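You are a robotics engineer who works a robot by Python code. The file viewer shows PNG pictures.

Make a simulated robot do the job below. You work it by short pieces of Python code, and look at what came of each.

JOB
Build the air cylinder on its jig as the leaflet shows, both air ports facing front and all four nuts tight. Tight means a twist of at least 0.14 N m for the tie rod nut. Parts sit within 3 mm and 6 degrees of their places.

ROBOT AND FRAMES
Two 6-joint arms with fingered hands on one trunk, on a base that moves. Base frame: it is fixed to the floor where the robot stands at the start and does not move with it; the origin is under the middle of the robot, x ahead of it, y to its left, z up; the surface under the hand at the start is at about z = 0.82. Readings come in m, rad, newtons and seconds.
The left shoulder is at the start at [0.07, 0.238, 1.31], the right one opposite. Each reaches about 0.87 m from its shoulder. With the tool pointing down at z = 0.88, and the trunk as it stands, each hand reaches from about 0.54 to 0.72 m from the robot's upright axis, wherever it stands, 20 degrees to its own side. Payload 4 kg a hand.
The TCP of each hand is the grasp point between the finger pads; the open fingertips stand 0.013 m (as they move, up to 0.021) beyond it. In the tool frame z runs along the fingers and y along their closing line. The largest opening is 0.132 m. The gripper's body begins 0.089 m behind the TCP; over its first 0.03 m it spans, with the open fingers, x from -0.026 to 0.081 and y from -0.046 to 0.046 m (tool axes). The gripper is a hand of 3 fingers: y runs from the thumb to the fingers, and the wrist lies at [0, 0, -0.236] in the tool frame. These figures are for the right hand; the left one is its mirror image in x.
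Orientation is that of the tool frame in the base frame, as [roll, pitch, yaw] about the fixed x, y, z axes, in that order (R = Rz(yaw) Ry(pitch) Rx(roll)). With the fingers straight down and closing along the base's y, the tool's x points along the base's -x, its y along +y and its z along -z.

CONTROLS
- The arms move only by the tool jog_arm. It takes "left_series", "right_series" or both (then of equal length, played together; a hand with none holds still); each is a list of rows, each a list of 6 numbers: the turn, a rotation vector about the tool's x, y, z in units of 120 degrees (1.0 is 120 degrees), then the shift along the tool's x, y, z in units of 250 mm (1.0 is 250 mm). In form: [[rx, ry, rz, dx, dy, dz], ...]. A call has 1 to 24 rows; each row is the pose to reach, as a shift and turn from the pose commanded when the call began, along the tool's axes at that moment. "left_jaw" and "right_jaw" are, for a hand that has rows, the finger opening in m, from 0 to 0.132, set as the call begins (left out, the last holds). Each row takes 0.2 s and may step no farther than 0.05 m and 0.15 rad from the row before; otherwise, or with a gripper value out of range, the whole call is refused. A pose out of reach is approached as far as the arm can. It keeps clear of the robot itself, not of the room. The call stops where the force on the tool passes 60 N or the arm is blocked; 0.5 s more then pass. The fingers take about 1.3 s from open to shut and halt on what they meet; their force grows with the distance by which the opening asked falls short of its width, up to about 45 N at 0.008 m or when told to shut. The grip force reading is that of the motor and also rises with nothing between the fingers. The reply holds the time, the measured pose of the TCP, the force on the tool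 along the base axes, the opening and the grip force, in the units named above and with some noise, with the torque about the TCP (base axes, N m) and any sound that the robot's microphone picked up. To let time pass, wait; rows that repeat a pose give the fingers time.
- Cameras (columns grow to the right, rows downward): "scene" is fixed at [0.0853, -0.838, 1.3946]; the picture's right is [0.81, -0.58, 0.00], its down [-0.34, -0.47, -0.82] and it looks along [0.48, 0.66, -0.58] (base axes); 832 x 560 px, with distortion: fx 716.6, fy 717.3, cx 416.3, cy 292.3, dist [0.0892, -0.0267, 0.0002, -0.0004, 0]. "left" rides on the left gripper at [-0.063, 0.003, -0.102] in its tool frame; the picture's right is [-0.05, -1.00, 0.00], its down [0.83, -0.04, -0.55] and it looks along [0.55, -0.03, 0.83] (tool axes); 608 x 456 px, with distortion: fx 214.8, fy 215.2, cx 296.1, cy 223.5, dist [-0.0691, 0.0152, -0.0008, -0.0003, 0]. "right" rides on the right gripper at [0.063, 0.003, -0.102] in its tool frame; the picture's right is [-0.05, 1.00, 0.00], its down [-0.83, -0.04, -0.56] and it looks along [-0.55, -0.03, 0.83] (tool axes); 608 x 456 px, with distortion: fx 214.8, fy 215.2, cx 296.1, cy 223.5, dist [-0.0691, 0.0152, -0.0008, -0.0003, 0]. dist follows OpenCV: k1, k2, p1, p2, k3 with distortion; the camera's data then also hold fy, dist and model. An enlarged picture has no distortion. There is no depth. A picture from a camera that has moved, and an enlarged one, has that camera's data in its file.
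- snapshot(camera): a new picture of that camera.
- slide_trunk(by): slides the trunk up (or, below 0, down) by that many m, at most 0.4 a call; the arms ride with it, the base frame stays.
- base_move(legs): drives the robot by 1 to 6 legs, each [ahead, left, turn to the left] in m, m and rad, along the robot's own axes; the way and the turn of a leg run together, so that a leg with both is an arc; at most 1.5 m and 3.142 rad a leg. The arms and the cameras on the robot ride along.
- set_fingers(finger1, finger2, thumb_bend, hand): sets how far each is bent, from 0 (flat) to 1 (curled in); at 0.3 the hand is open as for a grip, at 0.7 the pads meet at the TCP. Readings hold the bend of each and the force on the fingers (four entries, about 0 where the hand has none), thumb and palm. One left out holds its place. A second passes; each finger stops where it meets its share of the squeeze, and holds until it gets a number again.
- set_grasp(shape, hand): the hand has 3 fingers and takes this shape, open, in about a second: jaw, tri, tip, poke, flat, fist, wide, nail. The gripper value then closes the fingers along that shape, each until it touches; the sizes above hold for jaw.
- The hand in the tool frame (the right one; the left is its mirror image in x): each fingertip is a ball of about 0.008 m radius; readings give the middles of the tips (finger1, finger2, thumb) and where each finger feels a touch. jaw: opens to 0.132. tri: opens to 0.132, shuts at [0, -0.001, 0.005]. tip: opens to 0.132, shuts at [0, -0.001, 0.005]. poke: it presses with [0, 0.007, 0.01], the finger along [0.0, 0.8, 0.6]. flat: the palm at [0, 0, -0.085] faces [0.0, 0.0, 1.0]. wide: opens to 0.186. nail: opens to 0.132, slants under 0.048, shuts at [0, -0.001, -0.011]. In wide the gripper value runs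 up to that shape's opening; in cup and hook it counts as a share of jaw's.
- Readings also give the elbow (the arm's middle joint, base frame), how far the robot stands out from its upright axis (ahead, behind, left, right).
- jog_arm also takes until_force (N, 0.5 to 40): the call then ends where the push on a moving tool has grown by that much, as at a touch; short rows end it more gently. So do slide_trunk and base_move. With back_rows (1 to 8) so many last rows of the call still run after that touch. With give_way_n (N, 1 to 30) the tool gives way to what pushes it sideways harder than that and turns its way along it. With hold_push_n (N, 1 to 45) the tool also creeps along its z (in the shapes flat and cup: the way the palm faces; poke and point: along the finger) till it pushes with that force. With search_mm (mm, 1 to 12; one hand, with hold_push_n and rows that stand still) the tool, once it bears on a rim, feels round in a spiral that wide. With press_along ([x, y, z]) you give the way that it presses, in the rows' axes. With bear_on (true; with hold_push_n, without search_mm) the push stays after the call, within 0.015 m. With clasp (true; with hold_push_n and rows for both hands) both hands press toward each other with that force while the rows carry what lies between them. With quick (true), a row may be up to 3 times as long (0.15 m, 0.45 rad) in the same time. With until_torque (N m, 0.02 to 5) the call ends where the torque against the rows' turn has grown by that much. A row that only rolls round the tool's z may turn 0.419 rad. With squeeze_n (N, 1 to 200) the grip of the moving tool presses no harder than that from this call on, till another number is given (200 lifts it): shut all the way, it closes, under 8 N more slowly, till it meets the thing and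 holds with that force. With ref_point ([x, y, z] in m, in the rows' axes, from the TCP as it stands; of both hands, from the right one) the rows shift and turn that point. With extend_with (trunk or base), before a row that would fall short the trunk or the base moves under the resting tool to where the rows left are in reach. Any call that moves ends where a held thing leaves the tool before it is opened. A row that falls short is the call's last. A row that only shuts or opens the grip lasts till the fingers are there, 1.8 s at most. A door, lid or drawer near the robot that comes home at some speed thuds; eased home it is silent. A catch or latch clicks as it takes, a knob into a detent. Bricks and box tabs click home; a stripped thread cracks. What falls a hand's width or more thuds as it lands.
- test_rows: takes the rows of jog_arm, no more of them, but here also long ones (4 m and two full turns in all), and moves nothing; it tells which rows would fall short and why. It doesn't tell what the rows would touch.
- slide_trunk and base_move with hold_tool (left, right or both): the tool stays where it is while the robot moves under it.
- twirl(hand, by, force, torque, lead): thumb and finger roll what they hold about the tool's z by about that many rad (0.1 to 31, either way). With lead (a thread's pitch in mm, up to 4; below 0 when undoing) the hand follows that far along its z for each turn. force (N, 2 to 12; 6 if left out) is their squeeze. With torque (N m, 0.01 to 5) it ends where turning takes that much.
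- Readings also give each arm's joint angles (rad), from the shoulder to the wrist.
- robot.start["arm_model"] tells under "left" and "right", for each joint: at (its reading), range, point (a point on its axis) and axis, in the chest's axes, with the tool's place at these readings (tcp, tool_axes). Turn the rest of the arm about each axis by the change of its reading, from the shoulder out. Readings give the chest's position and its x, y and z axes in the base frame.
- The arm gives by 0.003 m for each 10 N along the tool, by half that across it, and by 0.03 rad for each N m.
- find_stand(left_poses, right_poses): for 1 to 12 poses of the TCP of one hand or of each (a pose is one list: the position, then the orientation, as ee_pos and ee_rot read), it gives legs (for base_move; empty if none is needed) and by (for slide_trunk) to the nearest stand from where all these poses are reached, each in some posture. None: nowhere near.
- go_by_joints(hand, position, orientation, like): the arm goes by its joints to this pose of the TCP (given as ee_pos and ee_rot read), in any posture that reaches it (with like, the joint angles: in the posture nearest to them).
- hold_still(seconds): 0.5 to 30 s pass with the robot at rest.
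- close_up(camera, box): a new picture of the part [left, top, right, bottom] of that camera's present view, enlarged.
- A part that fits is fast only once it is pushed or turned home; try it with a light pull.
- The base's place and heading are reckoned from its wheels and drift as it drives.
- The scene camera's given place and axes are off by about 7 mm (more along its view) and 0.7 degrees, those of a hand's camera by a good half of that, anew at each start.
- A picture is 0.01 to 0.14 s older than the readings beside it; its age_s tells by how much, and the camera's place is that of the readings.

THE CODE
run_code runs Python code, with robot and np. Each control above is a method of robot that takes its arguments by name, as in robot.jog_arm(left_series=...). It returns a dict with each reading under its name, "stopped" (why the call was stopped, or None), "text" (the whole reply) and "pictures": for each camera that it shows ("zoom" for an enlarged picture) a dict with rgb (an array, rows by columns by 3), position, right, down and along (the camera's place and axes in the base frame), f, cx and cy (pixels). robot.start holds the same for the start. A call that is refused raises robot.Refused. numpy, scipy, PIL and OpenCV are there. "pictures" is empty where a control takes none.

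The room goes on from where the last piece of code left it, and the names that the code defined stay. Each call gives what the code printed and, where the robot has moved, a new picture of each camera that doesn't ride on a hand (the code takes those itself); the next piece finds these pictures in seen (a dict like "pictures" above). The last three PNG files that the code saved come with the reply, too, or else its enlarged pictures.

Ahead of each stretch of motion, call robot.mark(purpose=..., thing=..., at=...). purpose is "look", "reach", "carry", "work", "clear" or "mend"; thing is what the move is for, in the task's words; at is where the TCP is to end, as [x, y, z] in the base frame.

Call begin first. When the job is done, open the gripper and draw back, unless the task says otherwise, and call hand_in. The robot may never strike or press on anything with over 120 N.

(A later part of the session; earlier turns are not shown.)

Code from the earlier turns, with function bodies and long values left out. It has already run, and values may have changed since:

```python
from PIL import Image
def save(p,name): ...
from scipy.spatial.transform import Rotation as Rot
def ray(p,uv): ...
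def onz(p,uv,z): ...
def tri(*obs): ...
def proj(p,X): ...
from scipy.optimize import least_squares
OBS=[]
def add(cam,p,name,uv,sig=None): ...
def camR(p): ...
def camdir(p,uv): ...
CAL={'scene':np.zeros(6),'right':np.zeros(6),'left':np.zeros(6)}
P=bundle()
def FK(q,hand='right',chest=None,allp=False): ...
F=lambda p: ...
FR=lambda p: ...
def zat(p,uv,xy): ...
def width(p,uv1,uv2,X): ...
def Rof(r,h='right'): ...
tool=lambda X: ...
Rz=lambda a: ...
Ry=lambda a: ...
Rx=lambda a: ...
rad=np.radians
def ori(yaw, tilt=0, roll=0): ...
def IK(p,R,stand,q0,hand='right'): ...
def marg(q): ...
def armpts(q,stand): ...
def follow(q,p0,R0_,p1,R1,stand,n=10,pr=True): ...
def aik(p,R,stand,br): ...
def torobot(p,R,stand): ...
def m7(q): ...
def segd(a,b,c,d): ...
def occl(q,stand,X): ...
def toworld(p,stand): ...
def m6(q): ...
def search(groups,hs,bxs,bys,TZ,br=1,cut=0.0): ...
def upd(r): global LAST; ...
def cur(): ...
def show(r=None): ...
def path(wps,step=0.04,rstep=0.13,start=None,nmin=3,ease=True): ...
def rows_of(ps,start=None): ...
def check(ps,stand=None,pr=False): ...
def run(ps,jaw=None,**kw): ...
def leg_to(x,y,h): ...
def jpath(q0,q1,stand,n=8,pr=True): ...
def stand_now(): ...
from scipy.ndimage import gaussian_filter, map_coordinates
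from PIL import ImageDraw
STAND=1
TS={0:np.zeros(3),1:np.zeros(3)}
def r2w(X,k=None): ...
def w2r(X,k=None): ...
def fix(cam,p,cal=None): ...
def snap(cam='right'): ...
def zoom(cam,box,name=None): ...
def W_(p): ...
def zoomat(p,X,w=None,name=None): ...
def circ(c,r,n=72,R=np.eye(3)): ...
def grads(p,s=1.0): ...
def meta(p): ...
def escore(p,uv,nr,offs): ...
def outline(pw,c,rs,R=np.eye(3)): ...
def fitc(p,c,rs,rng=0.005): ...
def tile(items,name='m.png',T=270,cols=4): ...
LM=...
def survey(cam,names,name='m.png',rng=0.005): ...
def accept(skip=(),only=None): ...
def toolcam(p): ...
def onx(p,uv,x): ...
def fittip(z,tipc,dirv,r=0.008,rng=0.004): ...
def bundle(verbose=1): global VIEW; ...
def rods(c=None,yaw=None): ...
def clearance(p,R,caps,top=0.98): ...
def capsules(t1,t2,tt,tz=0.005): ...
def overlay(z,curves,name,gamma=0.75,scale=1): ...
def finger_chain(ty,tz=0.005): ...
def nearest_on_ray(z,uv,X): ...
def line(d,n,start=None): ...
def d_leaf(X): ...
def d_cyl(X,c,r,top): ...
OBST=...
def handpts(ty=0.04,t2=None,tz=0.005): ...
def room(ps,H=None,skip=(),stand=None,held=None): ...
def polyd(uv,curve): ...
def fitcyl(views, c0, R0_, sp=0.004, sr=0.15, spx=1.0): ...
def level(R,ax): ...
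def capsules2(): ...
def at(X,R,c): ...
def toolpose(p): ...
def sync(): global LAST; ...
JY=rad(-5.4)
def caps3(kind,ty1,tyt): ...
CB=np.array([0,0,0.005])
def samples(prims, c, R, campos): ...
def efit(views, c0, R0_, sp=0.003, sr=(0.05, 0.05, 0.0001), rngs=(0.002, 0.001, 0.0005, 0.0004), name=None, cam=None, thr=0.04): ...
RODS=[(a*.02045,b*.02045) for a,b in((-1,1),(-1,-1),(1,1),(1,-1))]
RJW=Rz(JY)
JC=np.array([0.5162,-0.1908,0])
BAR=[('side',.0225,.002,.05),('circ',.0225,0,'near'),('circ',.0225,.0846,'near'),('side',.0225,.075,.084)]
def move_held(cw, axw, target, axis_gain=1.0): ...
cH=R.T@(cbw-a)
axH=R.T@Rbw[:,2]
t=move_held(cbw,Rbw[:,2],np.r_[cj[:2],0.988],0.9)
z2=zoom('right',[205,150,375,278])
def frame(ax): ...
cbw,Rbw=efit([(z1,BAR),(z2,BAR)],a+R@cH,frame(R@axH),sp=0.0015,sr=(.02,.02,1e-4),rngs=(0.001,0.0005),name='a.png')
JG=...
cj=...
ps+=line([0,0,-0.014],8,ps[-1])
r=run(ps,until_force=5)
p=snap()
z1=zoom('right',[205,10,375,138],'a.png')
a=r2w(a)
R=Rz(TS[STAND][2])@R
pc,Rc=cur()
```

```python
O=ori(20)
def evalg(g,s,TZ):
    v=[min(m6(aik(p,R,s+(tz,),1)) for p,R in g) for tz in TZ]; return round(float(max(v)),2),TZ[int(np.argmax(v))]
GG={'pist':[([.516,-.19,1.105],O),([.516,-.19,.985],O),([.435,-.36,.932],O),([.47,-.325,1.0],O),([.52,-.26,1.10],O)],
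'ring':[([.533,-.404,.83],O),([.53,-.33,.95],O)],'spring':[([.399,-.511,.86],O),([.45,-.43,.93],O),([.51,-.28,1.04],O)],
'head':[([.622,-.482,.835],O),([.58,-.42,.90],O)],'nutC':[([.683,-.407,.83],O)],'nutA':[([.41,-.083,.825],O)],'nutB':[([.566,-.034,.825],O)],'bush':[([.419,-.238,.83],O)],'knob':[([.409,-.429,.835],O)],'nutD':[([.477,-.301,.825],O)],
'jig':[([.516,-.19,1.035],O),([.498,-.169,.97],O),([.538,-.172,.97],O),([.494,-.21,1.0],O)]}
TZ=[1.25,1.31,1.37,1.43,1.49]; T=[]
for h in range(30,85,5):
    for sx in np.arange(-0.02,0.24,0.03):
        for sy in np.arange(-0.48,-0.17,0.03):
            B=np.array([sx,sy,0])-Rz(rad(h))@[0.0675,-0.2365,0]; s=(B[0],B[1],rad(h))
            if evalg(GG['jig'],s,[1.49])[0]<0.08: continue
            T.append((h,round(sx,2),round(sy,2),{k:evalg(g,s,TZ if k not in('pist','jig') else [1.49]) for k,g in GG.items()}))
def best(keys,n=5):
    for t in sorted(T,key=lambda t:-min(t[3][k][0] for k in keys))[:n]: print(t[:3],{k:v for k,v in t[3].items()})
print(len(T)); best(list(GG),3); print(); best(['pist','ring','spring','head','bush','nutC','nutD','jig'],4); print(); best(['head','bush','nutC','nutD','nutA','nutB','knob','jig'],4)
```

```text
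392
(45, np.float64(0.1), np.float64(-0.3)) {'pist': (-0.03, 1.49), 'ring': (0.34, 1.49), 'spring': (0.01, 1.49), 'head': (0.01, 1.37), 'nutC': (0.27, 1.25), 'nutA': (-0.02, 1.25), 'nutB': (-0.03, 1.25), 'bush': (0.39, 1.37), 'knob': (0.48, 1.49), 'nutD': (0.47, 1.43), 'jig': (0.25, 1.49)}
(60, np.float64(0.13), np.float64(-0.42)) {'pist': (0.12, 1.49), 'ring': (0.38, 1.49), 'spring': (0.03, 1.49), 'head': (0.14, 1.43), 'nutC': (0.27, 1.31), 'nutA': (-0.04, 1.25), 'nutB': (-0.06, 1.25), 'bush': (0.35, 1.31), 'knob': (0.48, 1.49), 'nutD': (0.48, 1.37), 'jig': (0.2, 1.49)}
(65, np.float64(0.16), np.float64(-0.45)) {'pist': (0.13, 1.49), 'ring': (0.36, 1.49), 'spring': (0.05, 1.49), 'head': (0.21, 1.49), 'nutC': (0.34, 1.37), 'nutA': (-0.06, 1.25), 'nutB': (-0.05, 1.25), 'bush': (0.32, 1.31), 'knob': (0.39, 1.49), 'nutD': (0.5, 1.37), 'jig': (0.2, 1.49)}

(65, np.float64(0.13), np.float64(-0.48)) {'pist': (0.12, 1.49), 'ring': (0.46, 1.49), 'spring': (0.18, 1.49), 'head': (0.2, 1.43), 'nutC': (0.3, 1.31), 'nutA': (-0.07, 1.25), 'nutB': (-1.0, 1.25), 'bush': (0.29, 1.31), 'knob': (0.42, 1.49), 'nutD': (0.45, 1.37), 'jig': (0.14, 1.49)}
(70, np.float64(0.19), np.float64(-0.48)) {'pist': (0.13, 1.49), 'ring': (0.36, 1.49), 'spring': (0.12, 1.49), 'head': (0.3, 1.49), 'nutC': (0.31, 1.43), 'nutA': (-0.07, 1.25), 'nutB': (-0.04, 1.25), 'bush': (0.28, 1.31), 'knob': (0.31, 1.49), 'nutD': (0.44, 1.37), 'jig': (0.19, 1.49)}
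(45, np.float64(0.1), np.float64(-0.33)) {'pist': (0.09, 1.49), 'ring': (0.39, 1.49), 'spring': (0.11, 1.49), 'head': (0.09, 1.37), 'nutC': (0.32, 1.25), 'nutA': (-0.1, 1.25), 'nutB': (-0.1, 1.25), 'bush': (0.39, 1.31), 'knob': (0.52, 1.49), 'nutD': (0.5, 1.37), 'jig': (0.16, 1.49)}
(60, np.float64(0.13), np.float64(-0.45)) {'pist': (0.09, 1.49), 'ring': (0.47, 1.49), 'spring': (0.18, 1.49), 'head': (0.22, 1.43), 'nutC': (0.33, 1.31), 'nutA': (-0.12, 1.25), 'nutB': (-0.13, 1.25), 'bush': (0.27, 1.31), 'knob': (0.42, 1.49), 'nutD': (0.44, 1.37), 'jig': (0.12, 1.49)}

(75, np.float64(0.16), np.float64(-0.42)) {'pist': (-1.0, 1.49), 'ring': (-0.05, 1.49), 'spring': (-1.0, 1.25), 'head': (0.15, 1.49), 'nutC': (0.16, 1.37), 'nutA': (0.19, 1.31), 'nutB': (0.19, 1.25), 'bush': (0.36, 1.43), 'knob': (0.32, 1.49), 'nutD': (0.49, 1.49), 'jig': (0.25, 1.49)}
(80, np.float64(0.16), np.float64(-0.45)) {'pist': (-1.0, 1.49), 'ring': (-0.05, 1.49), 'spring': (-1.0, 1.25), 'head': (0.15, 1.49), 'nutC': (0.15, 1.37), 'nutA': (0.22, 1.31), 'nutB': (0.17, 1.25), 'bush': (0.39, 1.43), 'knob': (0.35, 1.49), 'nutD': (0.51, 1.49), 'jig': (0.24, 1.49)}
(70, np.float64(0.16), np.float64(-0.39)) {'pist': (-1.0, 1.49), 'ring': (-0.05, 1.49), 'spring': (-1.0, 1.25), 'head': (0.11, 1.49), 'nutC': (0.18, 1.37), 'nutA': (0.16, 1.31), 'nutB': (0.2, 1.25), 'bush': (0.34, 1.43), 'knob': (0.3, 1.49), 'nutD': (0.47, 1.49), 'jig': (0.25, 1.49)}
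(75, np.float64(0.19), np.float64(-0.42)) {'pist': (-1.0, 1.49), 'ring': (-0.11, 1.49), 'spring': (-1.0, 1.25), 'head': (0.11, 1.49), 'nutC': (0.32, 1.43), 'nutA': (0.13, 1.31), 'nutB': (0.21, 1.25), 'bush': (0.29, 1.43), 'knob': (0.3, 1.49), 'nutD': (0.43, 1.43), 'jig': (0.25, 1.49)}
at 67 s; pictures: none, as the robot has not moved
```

```python
GG['pist']=[([.516,-.19,1.105],O),([.516,-.19,.985],O),([.435,-.36,.932],O),([.45,-.335,.99],O),([.47,-.29,1.06],O),([.49,-.25,1.10],O)]
GG['spring']=[([.399,-.511,.86],O),([.405,-.50,.89],O),([.46,-.42,.93],O),([.50,-.28,1.04],O)]
T=[]
for h in range(54,76,3):
    for sx in np.arange(0.08,0.22,0.015):
        for sy in np.arange(-0.53,-0.40,0.015):
            B=np.array([sx,sy,0])-Rz(rad(h))@[0.0675,-0.2365,0]; s=(B[0],B[1],rad(h))
            if evalg(GG['jig'],s,[1.49])[0]<0.12: continue
            T.append((h,round(float(B[0]),3),round(float(B[1]),3),{k:evalg(g,s,TZ if k not in('pist','jig') else [1.49]) for k,g in GG.items()}))
best(['pist','ring','spring','head','bush','nutC','nutD','jig'],6)
robot.mark(purpose="clear",thing="barrel",at=[0.51,-0.27,1.02])
pc,Rc=cur(); r=run([(pc,Rc)]*2,jaw=0.075); show()
```

```text
(72, -0.136, -0.506) {'pist': (0.19, 1.49), 'ring': (0.4, 1.49), 'spring': (0.2, 1.49), 'head': (0.19, 1.43), 'nutC': (0.17, 1.25), 'nutA': (0.01, 1.25), 'nutB': (-1.0, 1.25), 'bush': (0.35, 1.31), 'knob': (0.48, 1.49), 'nutD': (0.51, 1.37), 'jig': (0.17, 1.49)}
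(72, -0.121, -0.506) {'pist': (0.17, 1.49), 'ring': (0.42, 1.49), 'spring': (0.2, 1.49), 'head': (0.17, 1.43), 'nutC': (0.28, 1.31), 'nutA': (-0.01, 1.25), 'nutB': (-1.0, 1.25), 'bush': (0.33, 1.31), 'knob': (0.45, 1.49), 'nutD': (0.5, 1.37), 'jig': (0.18, 1.49)}
(66, -0.134, -0.435) {'pist': (0.16, 1.49), 'ring': (0.42, 1.49), 'spring': (0.17, 1.49), 'head': (0.2, 1.43), 'nutC': (0.19, 1.31), 'nutA': (-0.01, 1.25), 'nutB': (-1.0, 1.25), 'bush': (0.35, 1.31), 'knob': (0.49, 1.49), 'nutD': (0.51, 1.37), 'jig': (0.19, 1.49)}
(69, -0.135, -0.478) {'pist': (0.17, 1.49), 'ring': (0.43, 1.49), 'spring': (0.21, 1.49), 'head': (0.2, 1.43), 'nutC': (0.19, 1.25), 'nutA': (-0.02, 1.25), 'nutB': (-1.0, 1.25), 'bush': (0.33, 1.31), 'knob': (0.47, 1.49), 'nutD': (0.49, 1.37), 'jig': (0.16, 1.49)}
(75, -0.121, -0.534) {'pist': (0.2, 1.49), 'ring': (0.41, 1.49), 'spring': (0.19, 1.49), 'head': (0.16, 1.43), 'nutC': (0.26, 1.31), 'nutA': (0.01, 1.25), 'nutB': (-1.0, 1.25), 'bush': (0.35, 1.31), 'knob': (0.46, 1.49), 'nutD': (0.51, 1.37), 'jig': (0.18, 1.49)}
(66, -0.134, -0.45) {'pist': (0.15, 1.49), 'ring': (0.45, 1.49), 'spring': (0.22, 1.49), 'head': (0.2, 1.43), 'nutC': (0.22, 1.25), 'nutA': (-0.04, 1.25), 'nutB': (-1.0, 1.25), 'bush': (0.31, 1.31), 'knob': (0.46, 1.49), 'nutD': (0.47, 1.37), 'jig': (0.15, 1.49)}
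stopped: None | t 68.5 pos [0.5158, -0.1956, 0.9276] rot [179.4  52.9 -96.4] F [0.3, 0.6, 0.0] T [-0.02, -0.02, -0.03] open 0.0743 grip 0.0
  tips [[0.0125, 0.0448, 0.0055], [-0.0111, 0.0453, 0.0044], [-0.0006, -0.047, 0.0034]] bend [0.48, 0.47, 0.48] ff [0.0, 0.0, 0.0, 0.0, 0.1, 0.1] q [-0.288, 0.131, 0.0, 1.623, -2.063, 0.998, 0.143] chest z 1.4886
at 69 s; pictures: scene
```

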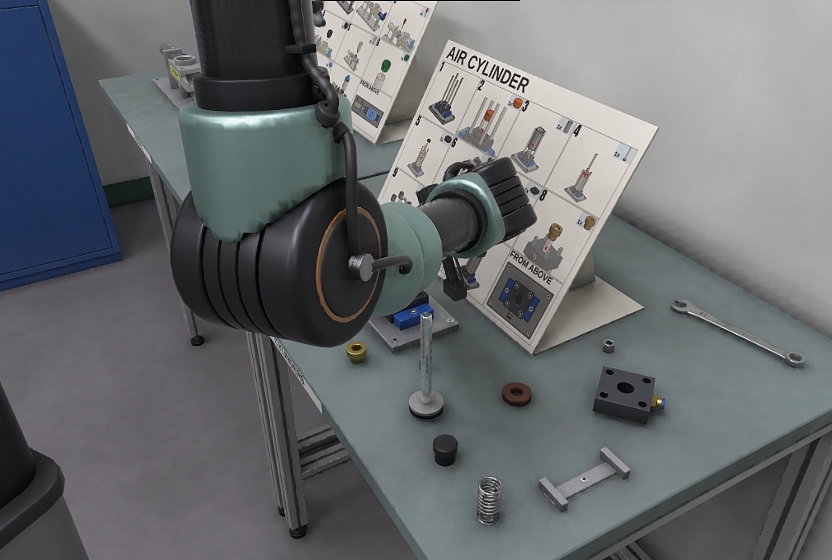

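```python
ST2=(-0.125,-0.44,rad(66))
def leg_to(x,y,h):
    bx,by,bh,_=stand_now(); d=(Rz(bh).T@[x-bx,y-by,0])[:2]; th=h-bh
    V=np.eye(2) if abs(th)<1e-4 else np.array([[np.sin(th),-(1-np.cos(th))],[1-np.cos(th),np.sin(th)]])/th
    a,l=np.linalg.solve(V,d); return [float(a),float(l),float(th)]
def arc(leg,n=8):
    bx,by,bh,tz=stand_now(); out=[]
    for s in np.linspace(0,1,n+1):
        th=leg[2]*s; V=np.eye(2) if abs(th)<1e-4 else np.array([[np.sin(th),-(1-np.cos(th))],[1-np.cos(th),np.sin(th)]])/th
        d=Rz(bh)[:2,:2]@V@np.array(leg[:2])*s; out.append((bx+d[0],by+d[1],bh+th,tz))
    return out
leg=leg_to(*ST2); A=arc(leg); print(leg,np.array(A))
res=[]
for x in (.46,.49,.52):
  for y in (-.28,-.32,-.36):
    for z in (.99,1.01):
      for az in (60,80,100):
        for th in (0,10,20,30):
            res.append((round(float(min(m6(aik([x,y,z],ori(az,th),s,1)) for s in A)),2),x,y,z,az,th))
res.sort(reverse=True); print(res[:12])
```

```text
[-0.29119975599840525, 0.03253674279119642, 0.716715851744599] [[ 0.0976 -0.2592  0.4352  1.4886]
 [ 0.0634 -0.2724  0.5248  1.4886]
 [ 0.0306 -0.2886  0.6144  1.4886]
 [-0.0007 -0.3076  0.704   1.4886]
 [-0.0301 -0.3294  0.7936  1.4886]
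 [-0.0574 -0.3538  0.8831  1.4886]
 [-0.0825 -0.3804  0.9727  1.4886]
 [-0.1051 -0.4093  1.0623  1.4886]
 [-0.125  -0.44    1.1519  1.4886]]
[(0.23, 0.52, -0.28, 0.99, 100, 20), (0.19, 0.52, -0.28, 0.99, 100, 30), (0.18, 0.49, -0.28, 0.99, 100, 20), (0.15, 0.52, -0.28, 1.01, 100, 20), (0.14, 0.52, -0.28, 0.99, 60, 30), (0.14, 0.49, -0.28, 0.99, 100, 30), (0.13, 0.52, -0.28, 0.99, 80, 30), (0.13, 0.46, -0.28, 0.99, 100, 20), (0.12, 0.52, -0.28, 0.99, 80, 20), (0.1, 0.52, -0.28, 1.01, 80, 20), (0.1, 0.49, -0.28, 1.01, 100, 20), (0.1, 0.46, -0.28, 0.99, 100, 30)]
at 69 s; pictures: none, as the robot has not moved
```

```python
pc,Rc=cur()
ps=path([(pc-0.045*Rc[:,2],Rc),(np.array([.515,-.288,.99]),ori(98,20))],step=0.03,rstep=0.12); print(len(ps),check(ps),[clearance(r2w(p),R,caps3('jaw',.045,.047)).min() for p,R in ps],room(ps,handpts(0.047),skip=('jig',)))
r=run(ps); show()
pA=survey('right',['FL','FR','BL','BR','screw_fr','screw_br','nutD','bush','nutA'],'a.png',0.0015); save(pA,'b.png')
```

```text
9 [0.57, 0.64, 0.69, 0.63, 0.58, 0.5, 0.38, 0.29, 0.25] [np.float64(13.7), np.float64(13.0), np.float64(17.3), np.float64(27.1), np.float64(38.4), np.float64(48.2), np.float64(53.5), np.float64(55.2), np.float64(55.3)] {'piston': (0.039, 1)}
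stopped: None | t 70.8 pos [0.514, -0.2898, 0.9915] rot [-179.7   19.8  -82. ] F [-0.2, -0.5, -0.7] T [-0.03, -0.01, -0.01] open 0.0747 grip 0.0
  tips [[0.0125, 0.0448, 0.0055], [-0.0111, 0.0453, 0.0044], [-0.0006, -0.047, 0.0034]] bend [0.48, 0.47, 0.48] ff [0.0, 0.1, 0.0, 0.0, 0.1, 0.0] q [-0.236, 0.202, 0.0, 2.032, -2.62, 1.642, 0.433] chest z 1.4886
at 71 s; pictures: scene, a.png, b.png
```

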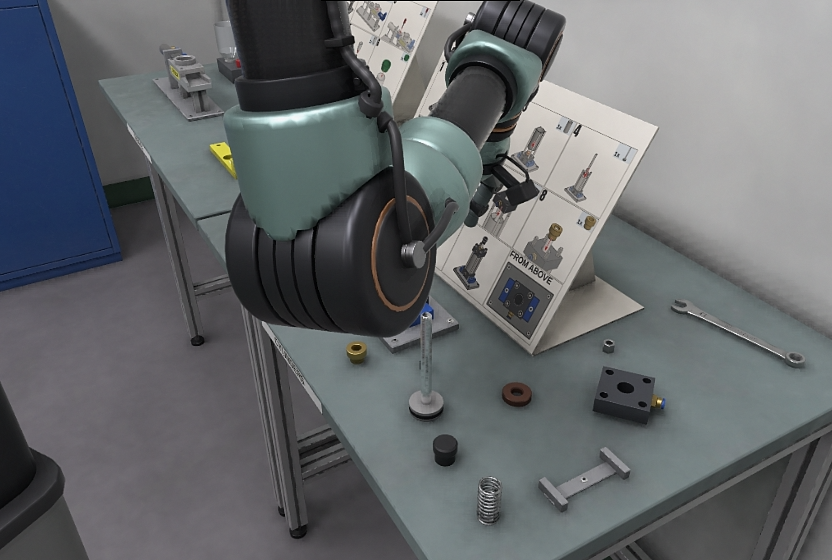

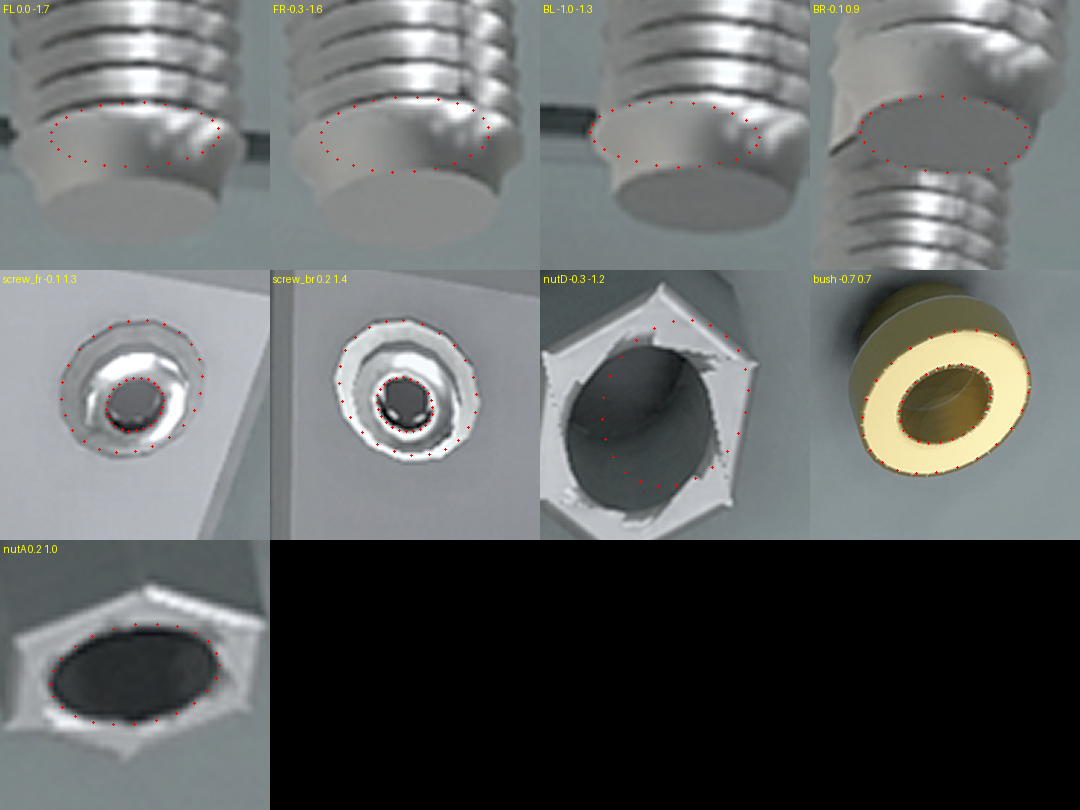

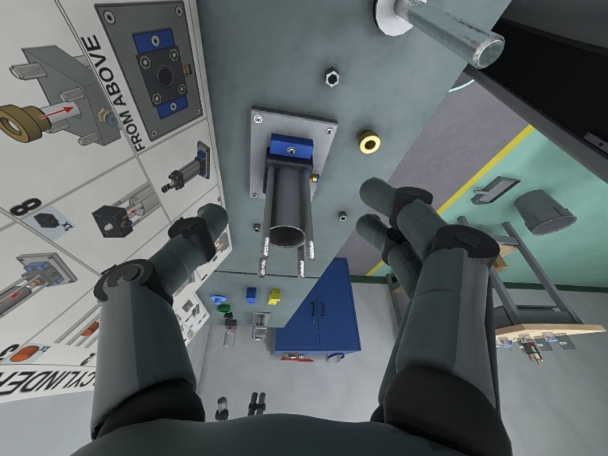

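```python
accept(skip=('FL','FR','BL','nutD'))
P['rodtop']=np.array([.4358,-.3598,.9545]); LM['rodtop']=[0.0045]
survey('right',['nutD','rodtop'],'a.png',0.004); accept(only=('nutD',))
robot.mark(purpose="reach",thing="piston with rod",at=[0.435,-0.364,0.94])
r=upd(robot.base_move(legs=[leg_to(*ST2)],hold_tool='right')); show(); print(stand_now())
STAND=2; TS[2]=TS[1].copy()
pB=survey('right',['screw_fr','screw_br','nutD','bush','nutA','nutB','screw_blue'],'b.png',0.008); save(pB,'c.png')
```

```text
stopped: None | t 77.2 pos [0.5117, -0.2988, 0.9914] rot [179.9  20.1 -82.3] F [0.4, -0.2, -0.2] T [0.03, 0.02, 0.0] open 0.0747 grip 0.0
  tips [[0.0125, 0.0448, 0.0055], [-0.0111, 0.0453, 0.0044], [-0.0006, -0.047, 0.0034]] bend [0.48, 0.47, 0.48] ff [0.1, 0.0, 0.1, 0.0, 0.1, 0.1] q [-0.394, 1.133, 0.0, 1.534, -1.744, 0.883, 0.838] chest z 1.4898
(np.float64(-0.1307434426413139), np.float64(-0.4475301740599753), np.float64(1.1434240226567516), 1.4898)
at 77 s; pictures: scene, a.png, b.png, c.png
```

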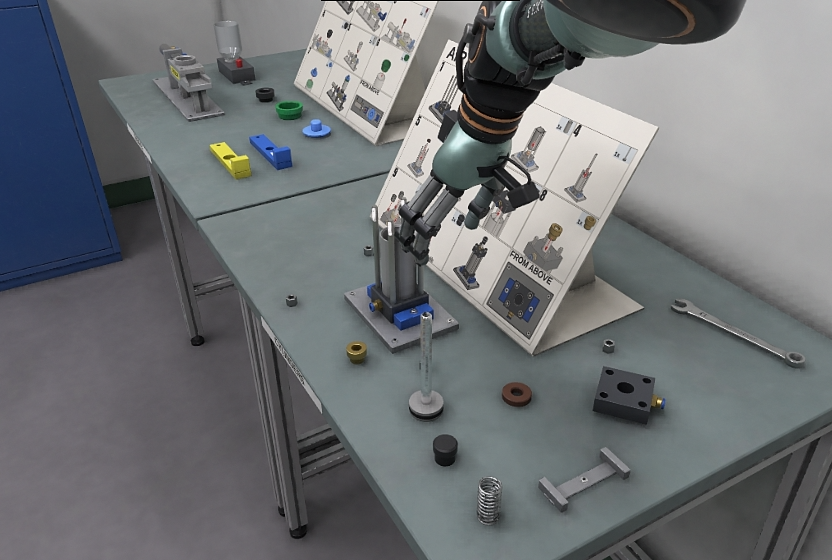

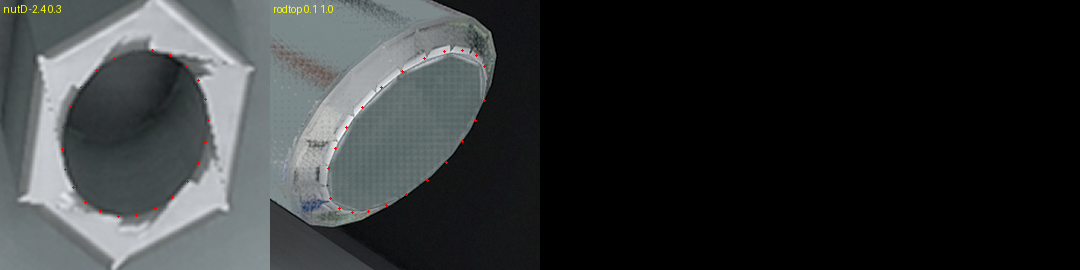

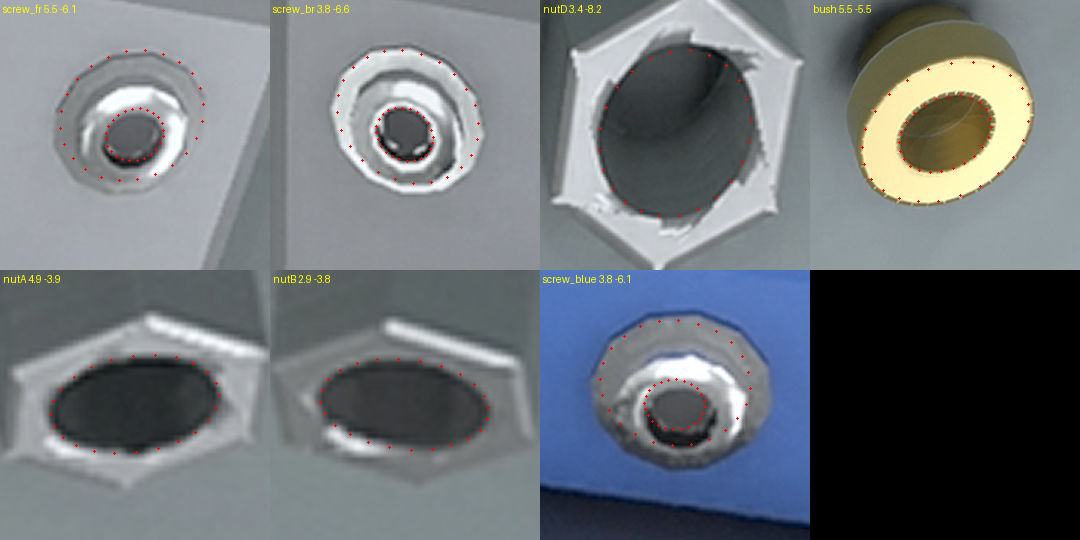

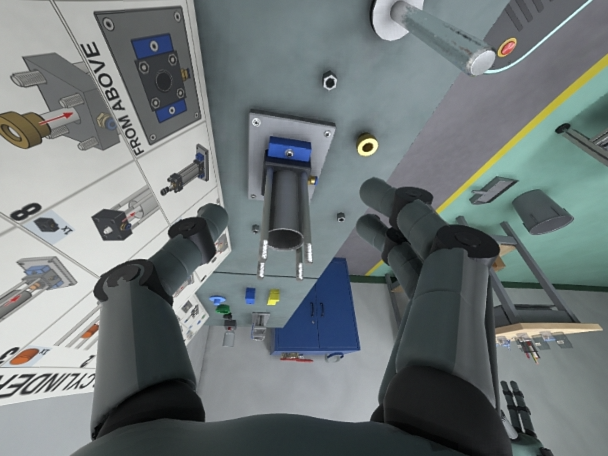

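```python
accept(skip=('screw_blue',)); bundle(0)
OBS[:]=[o for o in OBS if o[3]!='rodtop']; LM['rodtop']=[0.0043]; P['rodtop']=np.array([.4358,-.3598,.9545])
survey('scene',['rodtop'],'a.png',0.002); accept()
survey('right',['rodtop','screw_blue','screw_fl'],'b.png',0.002); accept(only=('rodtop',)); bundle()
OBST['piston']=(P['rodtop'],.007,P['rodtop'][2])
CT=np.array([0,0.003,0.005]); RP=ori(135); X=w2r(P['rodtop'])
ps=path([at([.47,-.335,.985],ori(115,8),CT),at([X[0],X[1],0.968],RP,CT)],step=0.025); print(len(ps),check(ps,pr=True),room(ps,handpts(0.03)))
print(check([at([X[0],X[1],0.94],RP,CT)],pr=True))
```

```text
{'scene': array([ 0.0141, -0.0061,  0.006 , -0.0007,  0.0048, -0.0026]), 'right': array([-0.0074, -0.0077, -0.0003,  0.0031, -0.002 ,  0.0006]), 'left': array([ 0.0047,  0.0048, -0.0008,  0.0033, -0.0018, -0.0002])} {0: array([0., 0., 0.]), 1: array([0.0003, 0.0044, 0.0039]), 2: array([0.0047, 0.0116, 0.0084])} view rms [0.8722 0.5893 0.3677 0.3299 0.2828 0.2714] tips [0.9887 0.5187 0.7496 0.9301 0.9207]
BL [ 0.5386 -0.1721  0.9801] s0.1 r0.1
BR [ 0.5347 -0.2128  0.9801] s0.1 r0.1 r0.1
FL [ 0.4978 -0.1684  0.9801] s0.1 r0.0
FR [ 0.4939 -0.2091  0.98  ] s0.1 r0.1
barrel [ 0.8642 -0.335   0.9052] r0.6 s0.4 r0.4 r0.1
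bumper [ 0.7444 -0.4812  0.832 ] r0.2 s0.4 r0.2 r0.1 r0.2
bush [ 0.4192 -0.238   0.8398] r0.3 l0.6 r0.3 s0.1 r0.3 r0.2
cradle [ 0.5037 -0.5359  0.8239] s0.1 r0.2 r0.1
head [ 0.6228 -0.4824  0.8441] r0.1 s0.0 r0.0
knob [ 0.4091 -0.4292  0.8442] s0.2 r0.1 r0.4
nutA [ 0.4101 -0.0828  0.8318] r0.3 l0.4 r0.1 s0.1 r0.1 r0.2 r0.1 r0.0
nutB [ 0.5663 -0.034   0.8318] l0.1 r0.2 s0.1 r0.2 r0.1
nutC [ 0.6832 -0.4071  0.8318] r0.5 s0.3 r0.2 r0.4 r0.1
nutD [ 0.4781 -0.3011  0.8318] r0.2 r0.0 r0.0
ring [ 0.5327 -0.4042  0.8296] s0.1 r0.3 r0.1
rodtop [ 0.4358 -0.3598  0.9546] s0.1 r0.1
screw_blue [ 0.5128 -0.2283  0.8504] r0.4 r0.4 s0.5 r0.2
screw_br [ 0.5518 -0.2547  0.8336] r0.6 r0.3 s0.1 r0.1 r0.2 r0.1
screw_fl [ 0.4816 -0.1252  0.8335] r0.2 l0.6 s0.1 r0.2 r0.2
screw_fr [ 0.4699 -0.2472  0.8336] r0.5 r0.1 s0.2 r0.2 r0.2
spig [ 0.5164 -0.1905  0.865 ] s0.1 r0.1 r0.0
[ 0.5057 -0.3045  0.9914] [-0.3535  1.1007  0.      1.5253 -1.7926  0.9536  0.8053]
[ 0.4937 -0.3157  0.9911] [-0.3756  1.115   0.      1.5731 -1.8418  1.0058  0.7842]
[ 0.4816 -0.3267  0.9905] [-0.3928  1.1204  0.      1.6213 -1.899   1.0643  0.7621]
[ 0.4695 -0.3374  0.9896] [-0.4153  1.1237  0.      1.6718 -1.9553  1.1122  0.7337]
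[ 0.4573 -0.3479  0.9861] [-0.4545  1.1289  0.      1.7223 -2.0064  1.1258  0.6909]
[ 0.445  -0.3582  0.9802] [-0.4833  1.1124  0.      1.7664 -2.0762  1.1516  0.6404]
[ 0.4364 -0.3653  0.9752] [-0.4991  1.0903  0.      1.7945 -2.1334  1.1758  0.6   ]
[ 0.4327 -0.3683  0.973 ] [-0.5051  1.0787  0.      1.806  -2.1595  1.1872  0.5814]
8 [0.8, 0.78, 0.76, 0.74, 0.7, 0.67, 0.65, 0.65] {'piston': (0.013, 5), 'jig': (0.056, 0)}
[ 0.4327 -0.3683  0.945 ] [-0.4392  0.9387  0.      1.7251 -2.2535  1.2261  0.4902]
[0.61]
at 77 s; pictures: a.png, b.png
```

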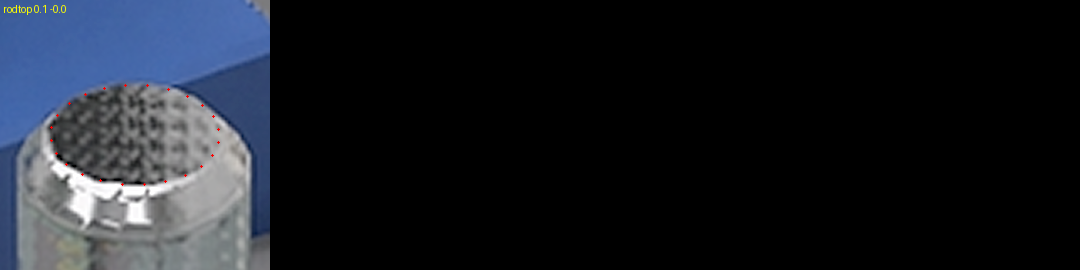

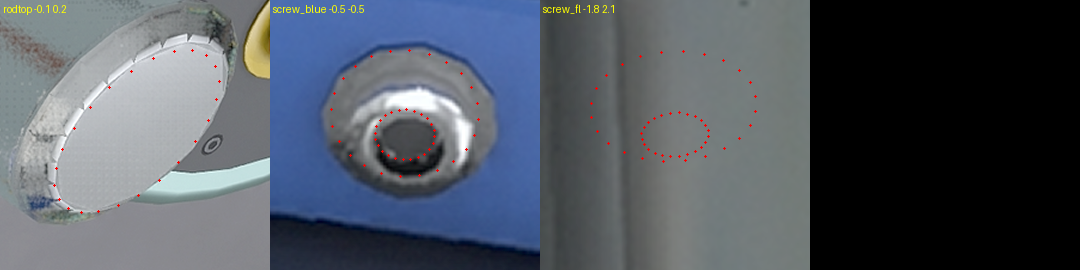

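```python
r=run(ps,jaw=0.034); show(); pc,Rc=cur(); print(r2w(pc+Rc@CT)-P['rodtop'])
p=snap(); save(p,'a.png'); zp=zoom('right',[235,110,365,240],'b.png'); zs=zoom('scene',[370,270,490,425],'c.png')
```

```text
stopped: None | t 79.8 pos [0.4305, -0.3699, 0.971] rot [180.    0.  -44.9] F [-0.6, -0.6, -0.5] T [0.02, 0.01, -0.01] open 0.0345 grip 0.1
  tips [[0.0119, 0.0251, 0.0052], [-0.0116, 0.025, 0.0051], [0.0001, -0.0263, 0.0031]] bend [0.6, 0.6, 0.59] ff [0.0, 0.0, 0.0, 0.0, 0.1, 0.0] q [-0.548, 1.117, 0.0, 1.831, -2.147, 1.148, 0.613] chest z 1.4882
[-0.0021 -0.0017  0.0114]
at 80 s; pictures: scene, a.png, b.png, c.png
```

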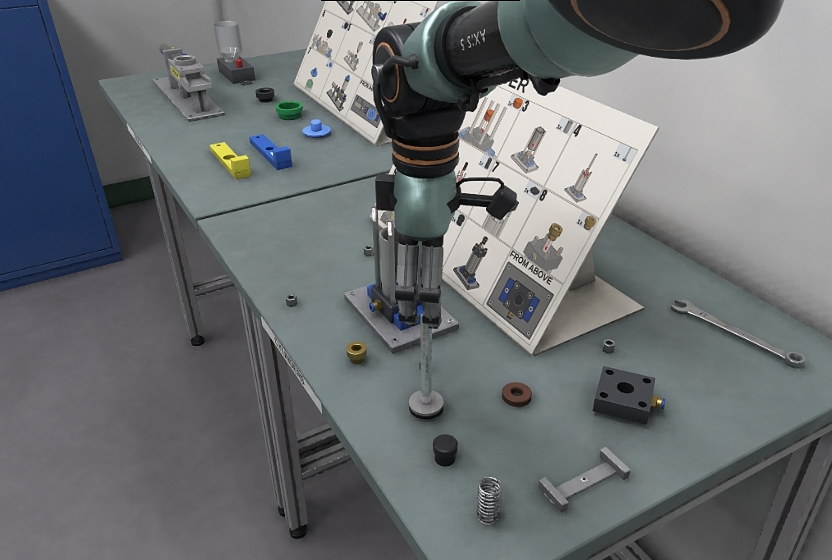

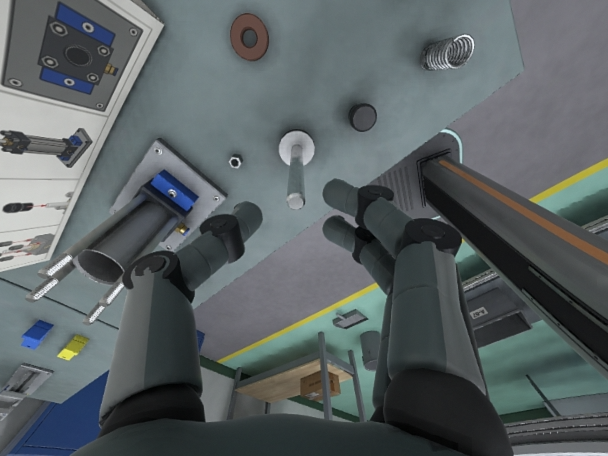

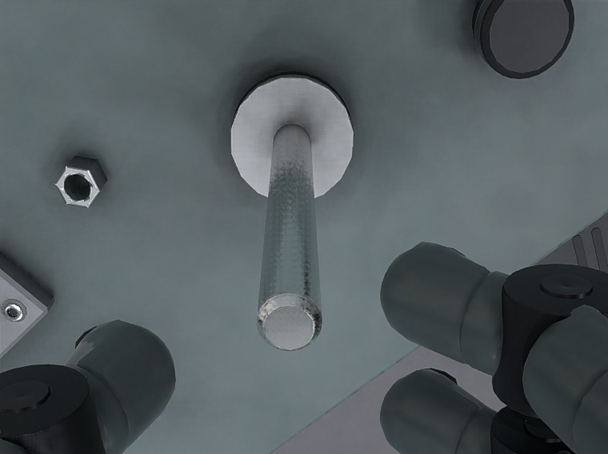

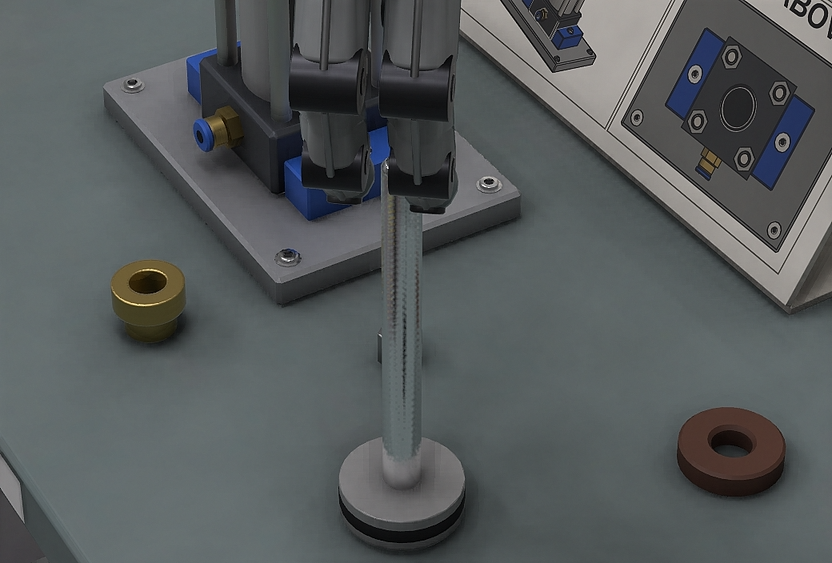

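```python
LM['rodtop']=[0.0043,(0.00575,-0.0015)]; LM['knob']=[0.0112]; LM['spring']=[0.0093,0.011]; P['spring']=np.array([.3996,-.511,.8625])
survey('right',['rodtop','ring','knob','nutD','screw_br','screw_fr','spring'],'a.png',0.002); accept(skip=('spring',)); bundle(0); print(TS,P['rodtop'],P['ring'],P['knob'])
for rr in (0.0192,0.0196):
    PIS=[('circ',rr,0.0135,'near'),('circ',rr,0.0135,'far'),('side',.00575,0.03,0.10)]
    c,R=efit([(zp,PIS),(zs,PIS)],np.r_[P['rodtop'][:2],0.82],np.eye(3),sr=(.01,.01,1e-4),name='b.png'); print(c)
```

```text
{0: array([0., 0., 0.]), 1: array([0.0005, 0.0044, 0.0038]), 2: array([0.0049, 0.0111, 0.0088])} [ 0.4359 -0.3598  0.9545] [ 0.533  -0.4039  0.8293] [ 0.4092 -0.429   0.8441]
efit n 126 inl 0.95 d mm [ 0.3   0.75 -0.75] rot deg [ 0.3   0.05 -0.  ]
[ 0.4362 -0.3591  0.8192]
efit n 124 inl 0.96 d mm [ 0.25  0.82 -0.76] rot deg [0.28 0.11 0.  ]
[ 0.4361 -0.359   0.8192]
at 80 s; pictures: a.png, b.png
```

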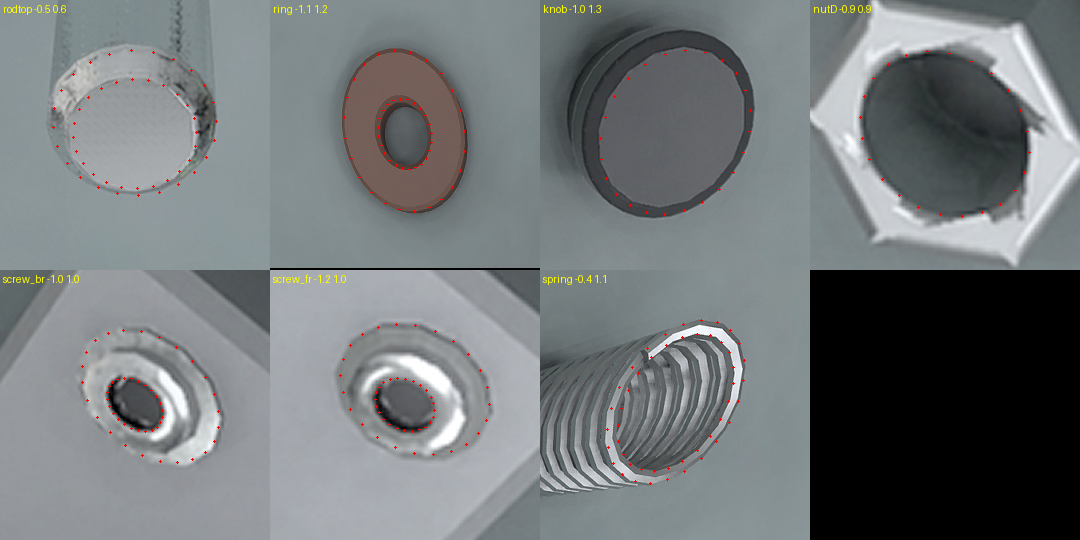

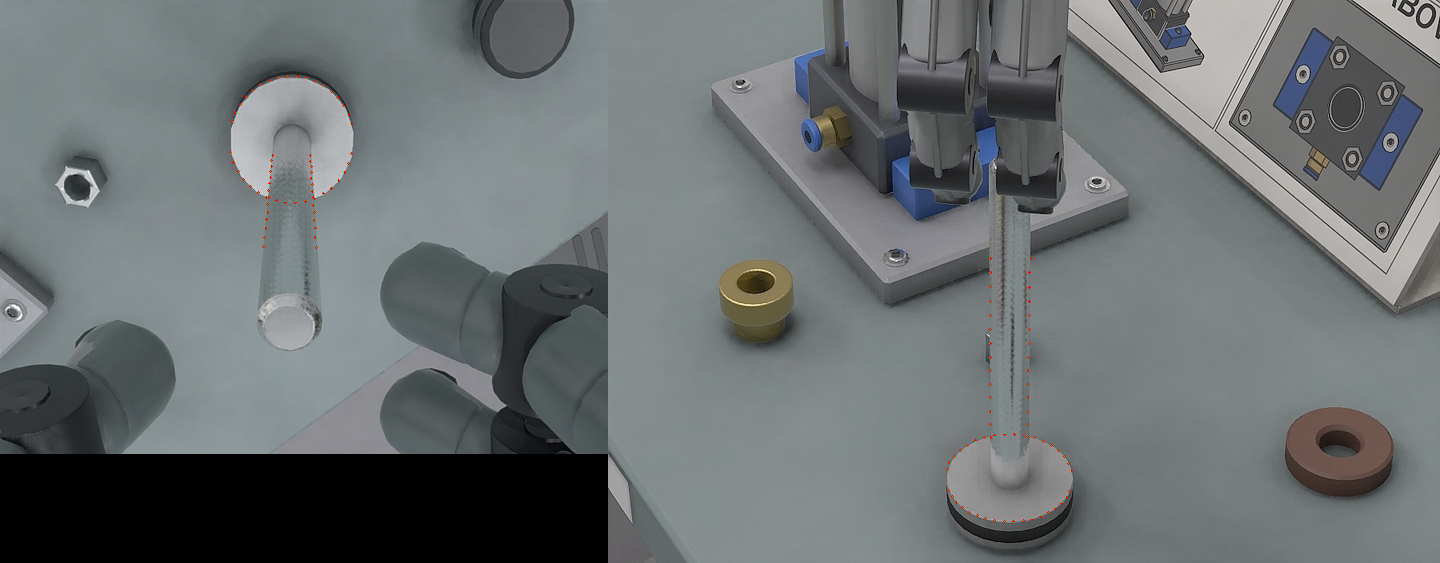

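```python
def vkey(p): return (p.get('cam','right'),)+tuple(np.array(p['position'],float))
def W_(p):
    cam=p['cam']; c=CAL[cam]+(VIEW.get(vkey(p),np.zeros(6)) if cam!='scene' else 0); R=camR(p); q=dict(p); R2=R@Rot.from_rotvec(c[:3]).as_matrix(); pos=np.array(p['position'])+R@c[3:]
    if cam!='scene':
        k=p.get('stand',0); pos=r2w(pos,k); R2=Rz(TS[k][2])@R2
    q['position']=pos; q['right'],q['down'],q['along']=R2.T
    return q
def wtool(p):
    w=W_(p); t=toolcam(p); R=camR(w)@camR(t).T; return w['position']-R@t['position'],R
def goal(pw,Rw,p):
    # tool pose in the reported frame that takes the tool from its pose seen in picture p to the world pose pw,Rw
    a,R=wtool(p); pc,Rc=cur(); return (pc+Rc@R.T@(np.array(pw)-a),Rc@R.T@Rw)
a,R=wtool(p); print(a+R@CT-P['rodtop'],R[:,2])
t=goal(*at(np.r_[P['rodtop'][:2],0.9395],ori(135.5),CT),p)
r=run(path([t],step=0.01),until_force=4); show()
p=snap(); zp=zoom('right',[235,110,365,240],'b.png'); zs=zoom('scene',[370,270,490,425],'c.png'); a,R=wtool(p); print(a+R@CT-P['rodtop']); pc,Rc=cur(); print(r2w(pc+Rc@CT)-P['rodtop'])
```

```text
[-0.0009 -0.0007  0.0116] [ 0.0001  0.0011 -1.    ]
stopped: None | t 81.4 pos [0.4322, -0.3678, 0.9478] rot [180.    0.  -44.9] F [-0.5, 0.3, -0.9] T [0.01, -0.01, -0.02] open 0.0345 grip 0.0
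  tips [[0.0119, 0.0251, 0.0052], [-0.0116, 0.025, 0.0051], [0.0001, -0.0263, 0.0031]] bend [0.6, 0.6, 0.59] ff [0.0, 0.0, 0.0, 0.0, 0.0, 0.0] q [-0.482, 0.979, 0.0, 1.761, -2.234, 1.197, 0.525] chest z 1.4882
[-0.0001 -0.0009 -0.0142]
[-0.0003 -0.     -0.0116]
at 81 s; pictures: scene, b.png, c.png
```

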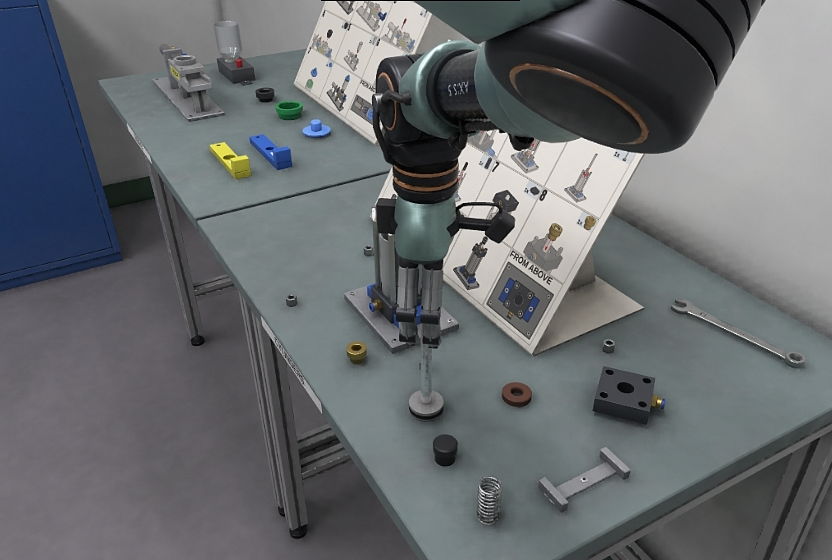

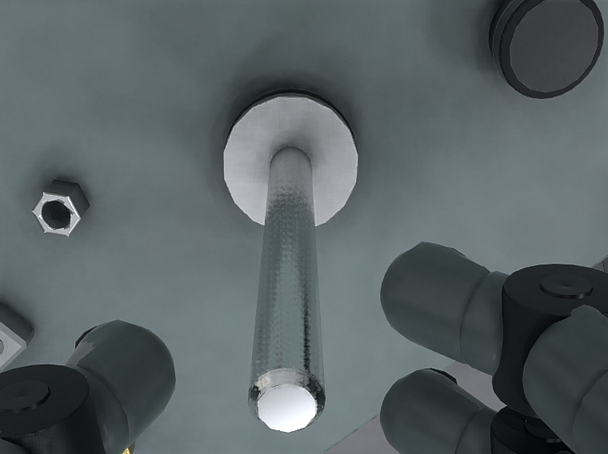

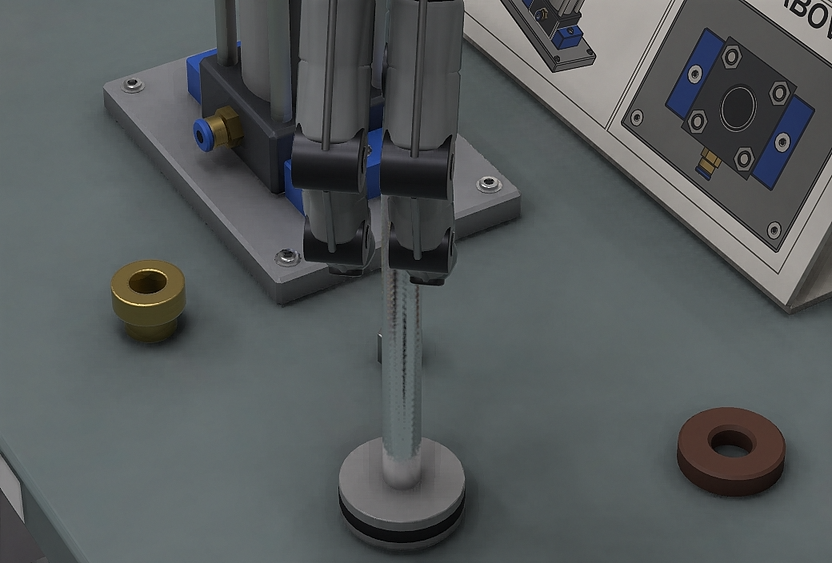

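```python
pc,Rc=cur(); r=run([(pc,Rc)],jaw=0.0,squeeze_n=10); show(); print(r.get('right_touch'))
p=snap(); zp=zoom('right',[235,110,365,240],'b.png')
```

```text
stopped: None | t 83.1 pos [0.4321, -0.3675, 0.948] rot [180.    0.  -44.9] F [-0.8, -1.1, -0.4] T [0.01, -0.02, 0.01] open 0.0028 grip 6.9
  tips [[0.0122, 0.0078, 0.0048], [-0.0124, 0.011, 0.0057], [0.0003, -0.0105, 0.0044]] bend [0.7, 0.68, 0.69] ff [1.0, 0.9, 0.0, 0.0, 1.3, 0.1] q [-0.482, 0.979, 0.0, 1.761, -2.234, 1.197, 0.525] chest z 1.4882
[[0.005, 0.0068, 0.0058], [-0.0047, 0.0074, 0.0049], [0.0003, -0.0026, 0.0036]]
at 83 s; pictures: scene, b.png
```

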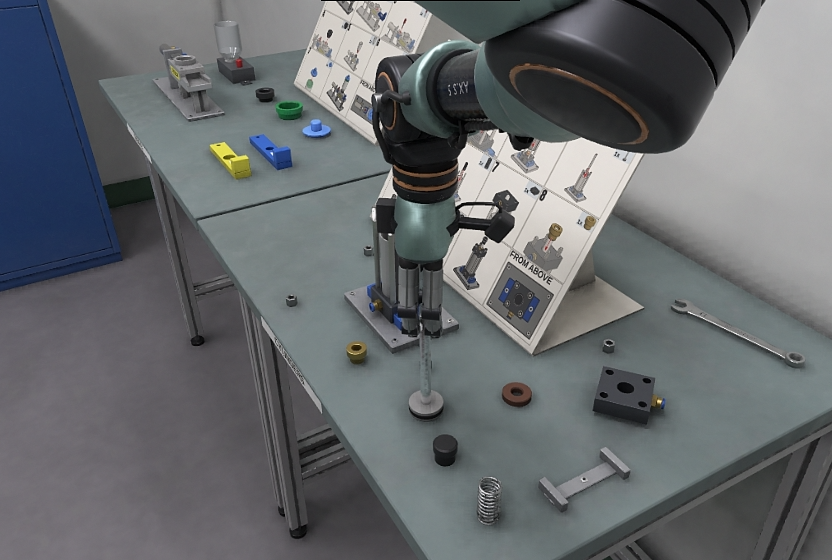

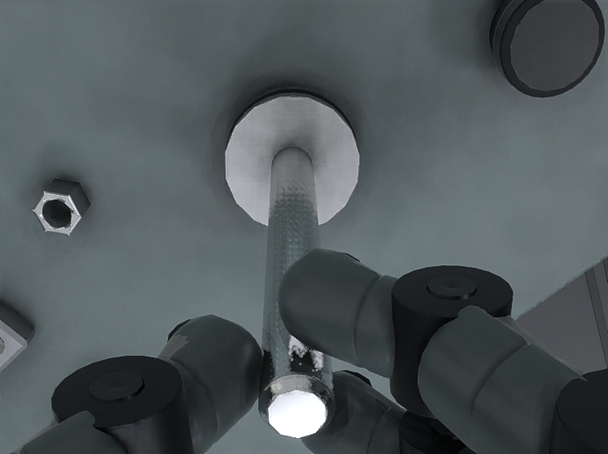

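```python
r=upd(robot.hold_still(seconds=0.8)); show(); print(r.get('right_touch'),r.get('right_mean force'))
zp=zoom('right',[235,110,365,240],'b.png')
```

```text
stopped: None | t 83.9 pos [0.4321, -0.3675, 0.9477] rot [180.    0.  -44.9] F [0.4, 0.5, 0.1] T [-0.01, -0.02, -0.04] open 0.0012 grip 7.1
  tips [[0.0118, 0.0038, 0.0041], [-0.0124, 0.011, 0.0057], [-0.0006, -0.0054, 0.003]] bend [0.72, 0.68, 0.71] ff [2.7, 4.2, 0.0, 0.0, 4.0, 0.0] q [-0.482, 0.979, 0.0, 1.761, -2.234, 1.197, 0.525] chest z 1.4882
[[0.0043, 0.0059, 0.0015], [-0.0057, 0.0091, 0.0051], [0.0008, 0.0015, 0.0025]] [-0.02, 0.02, 0.16]
at 84 s; pictures: scene, b.png
```

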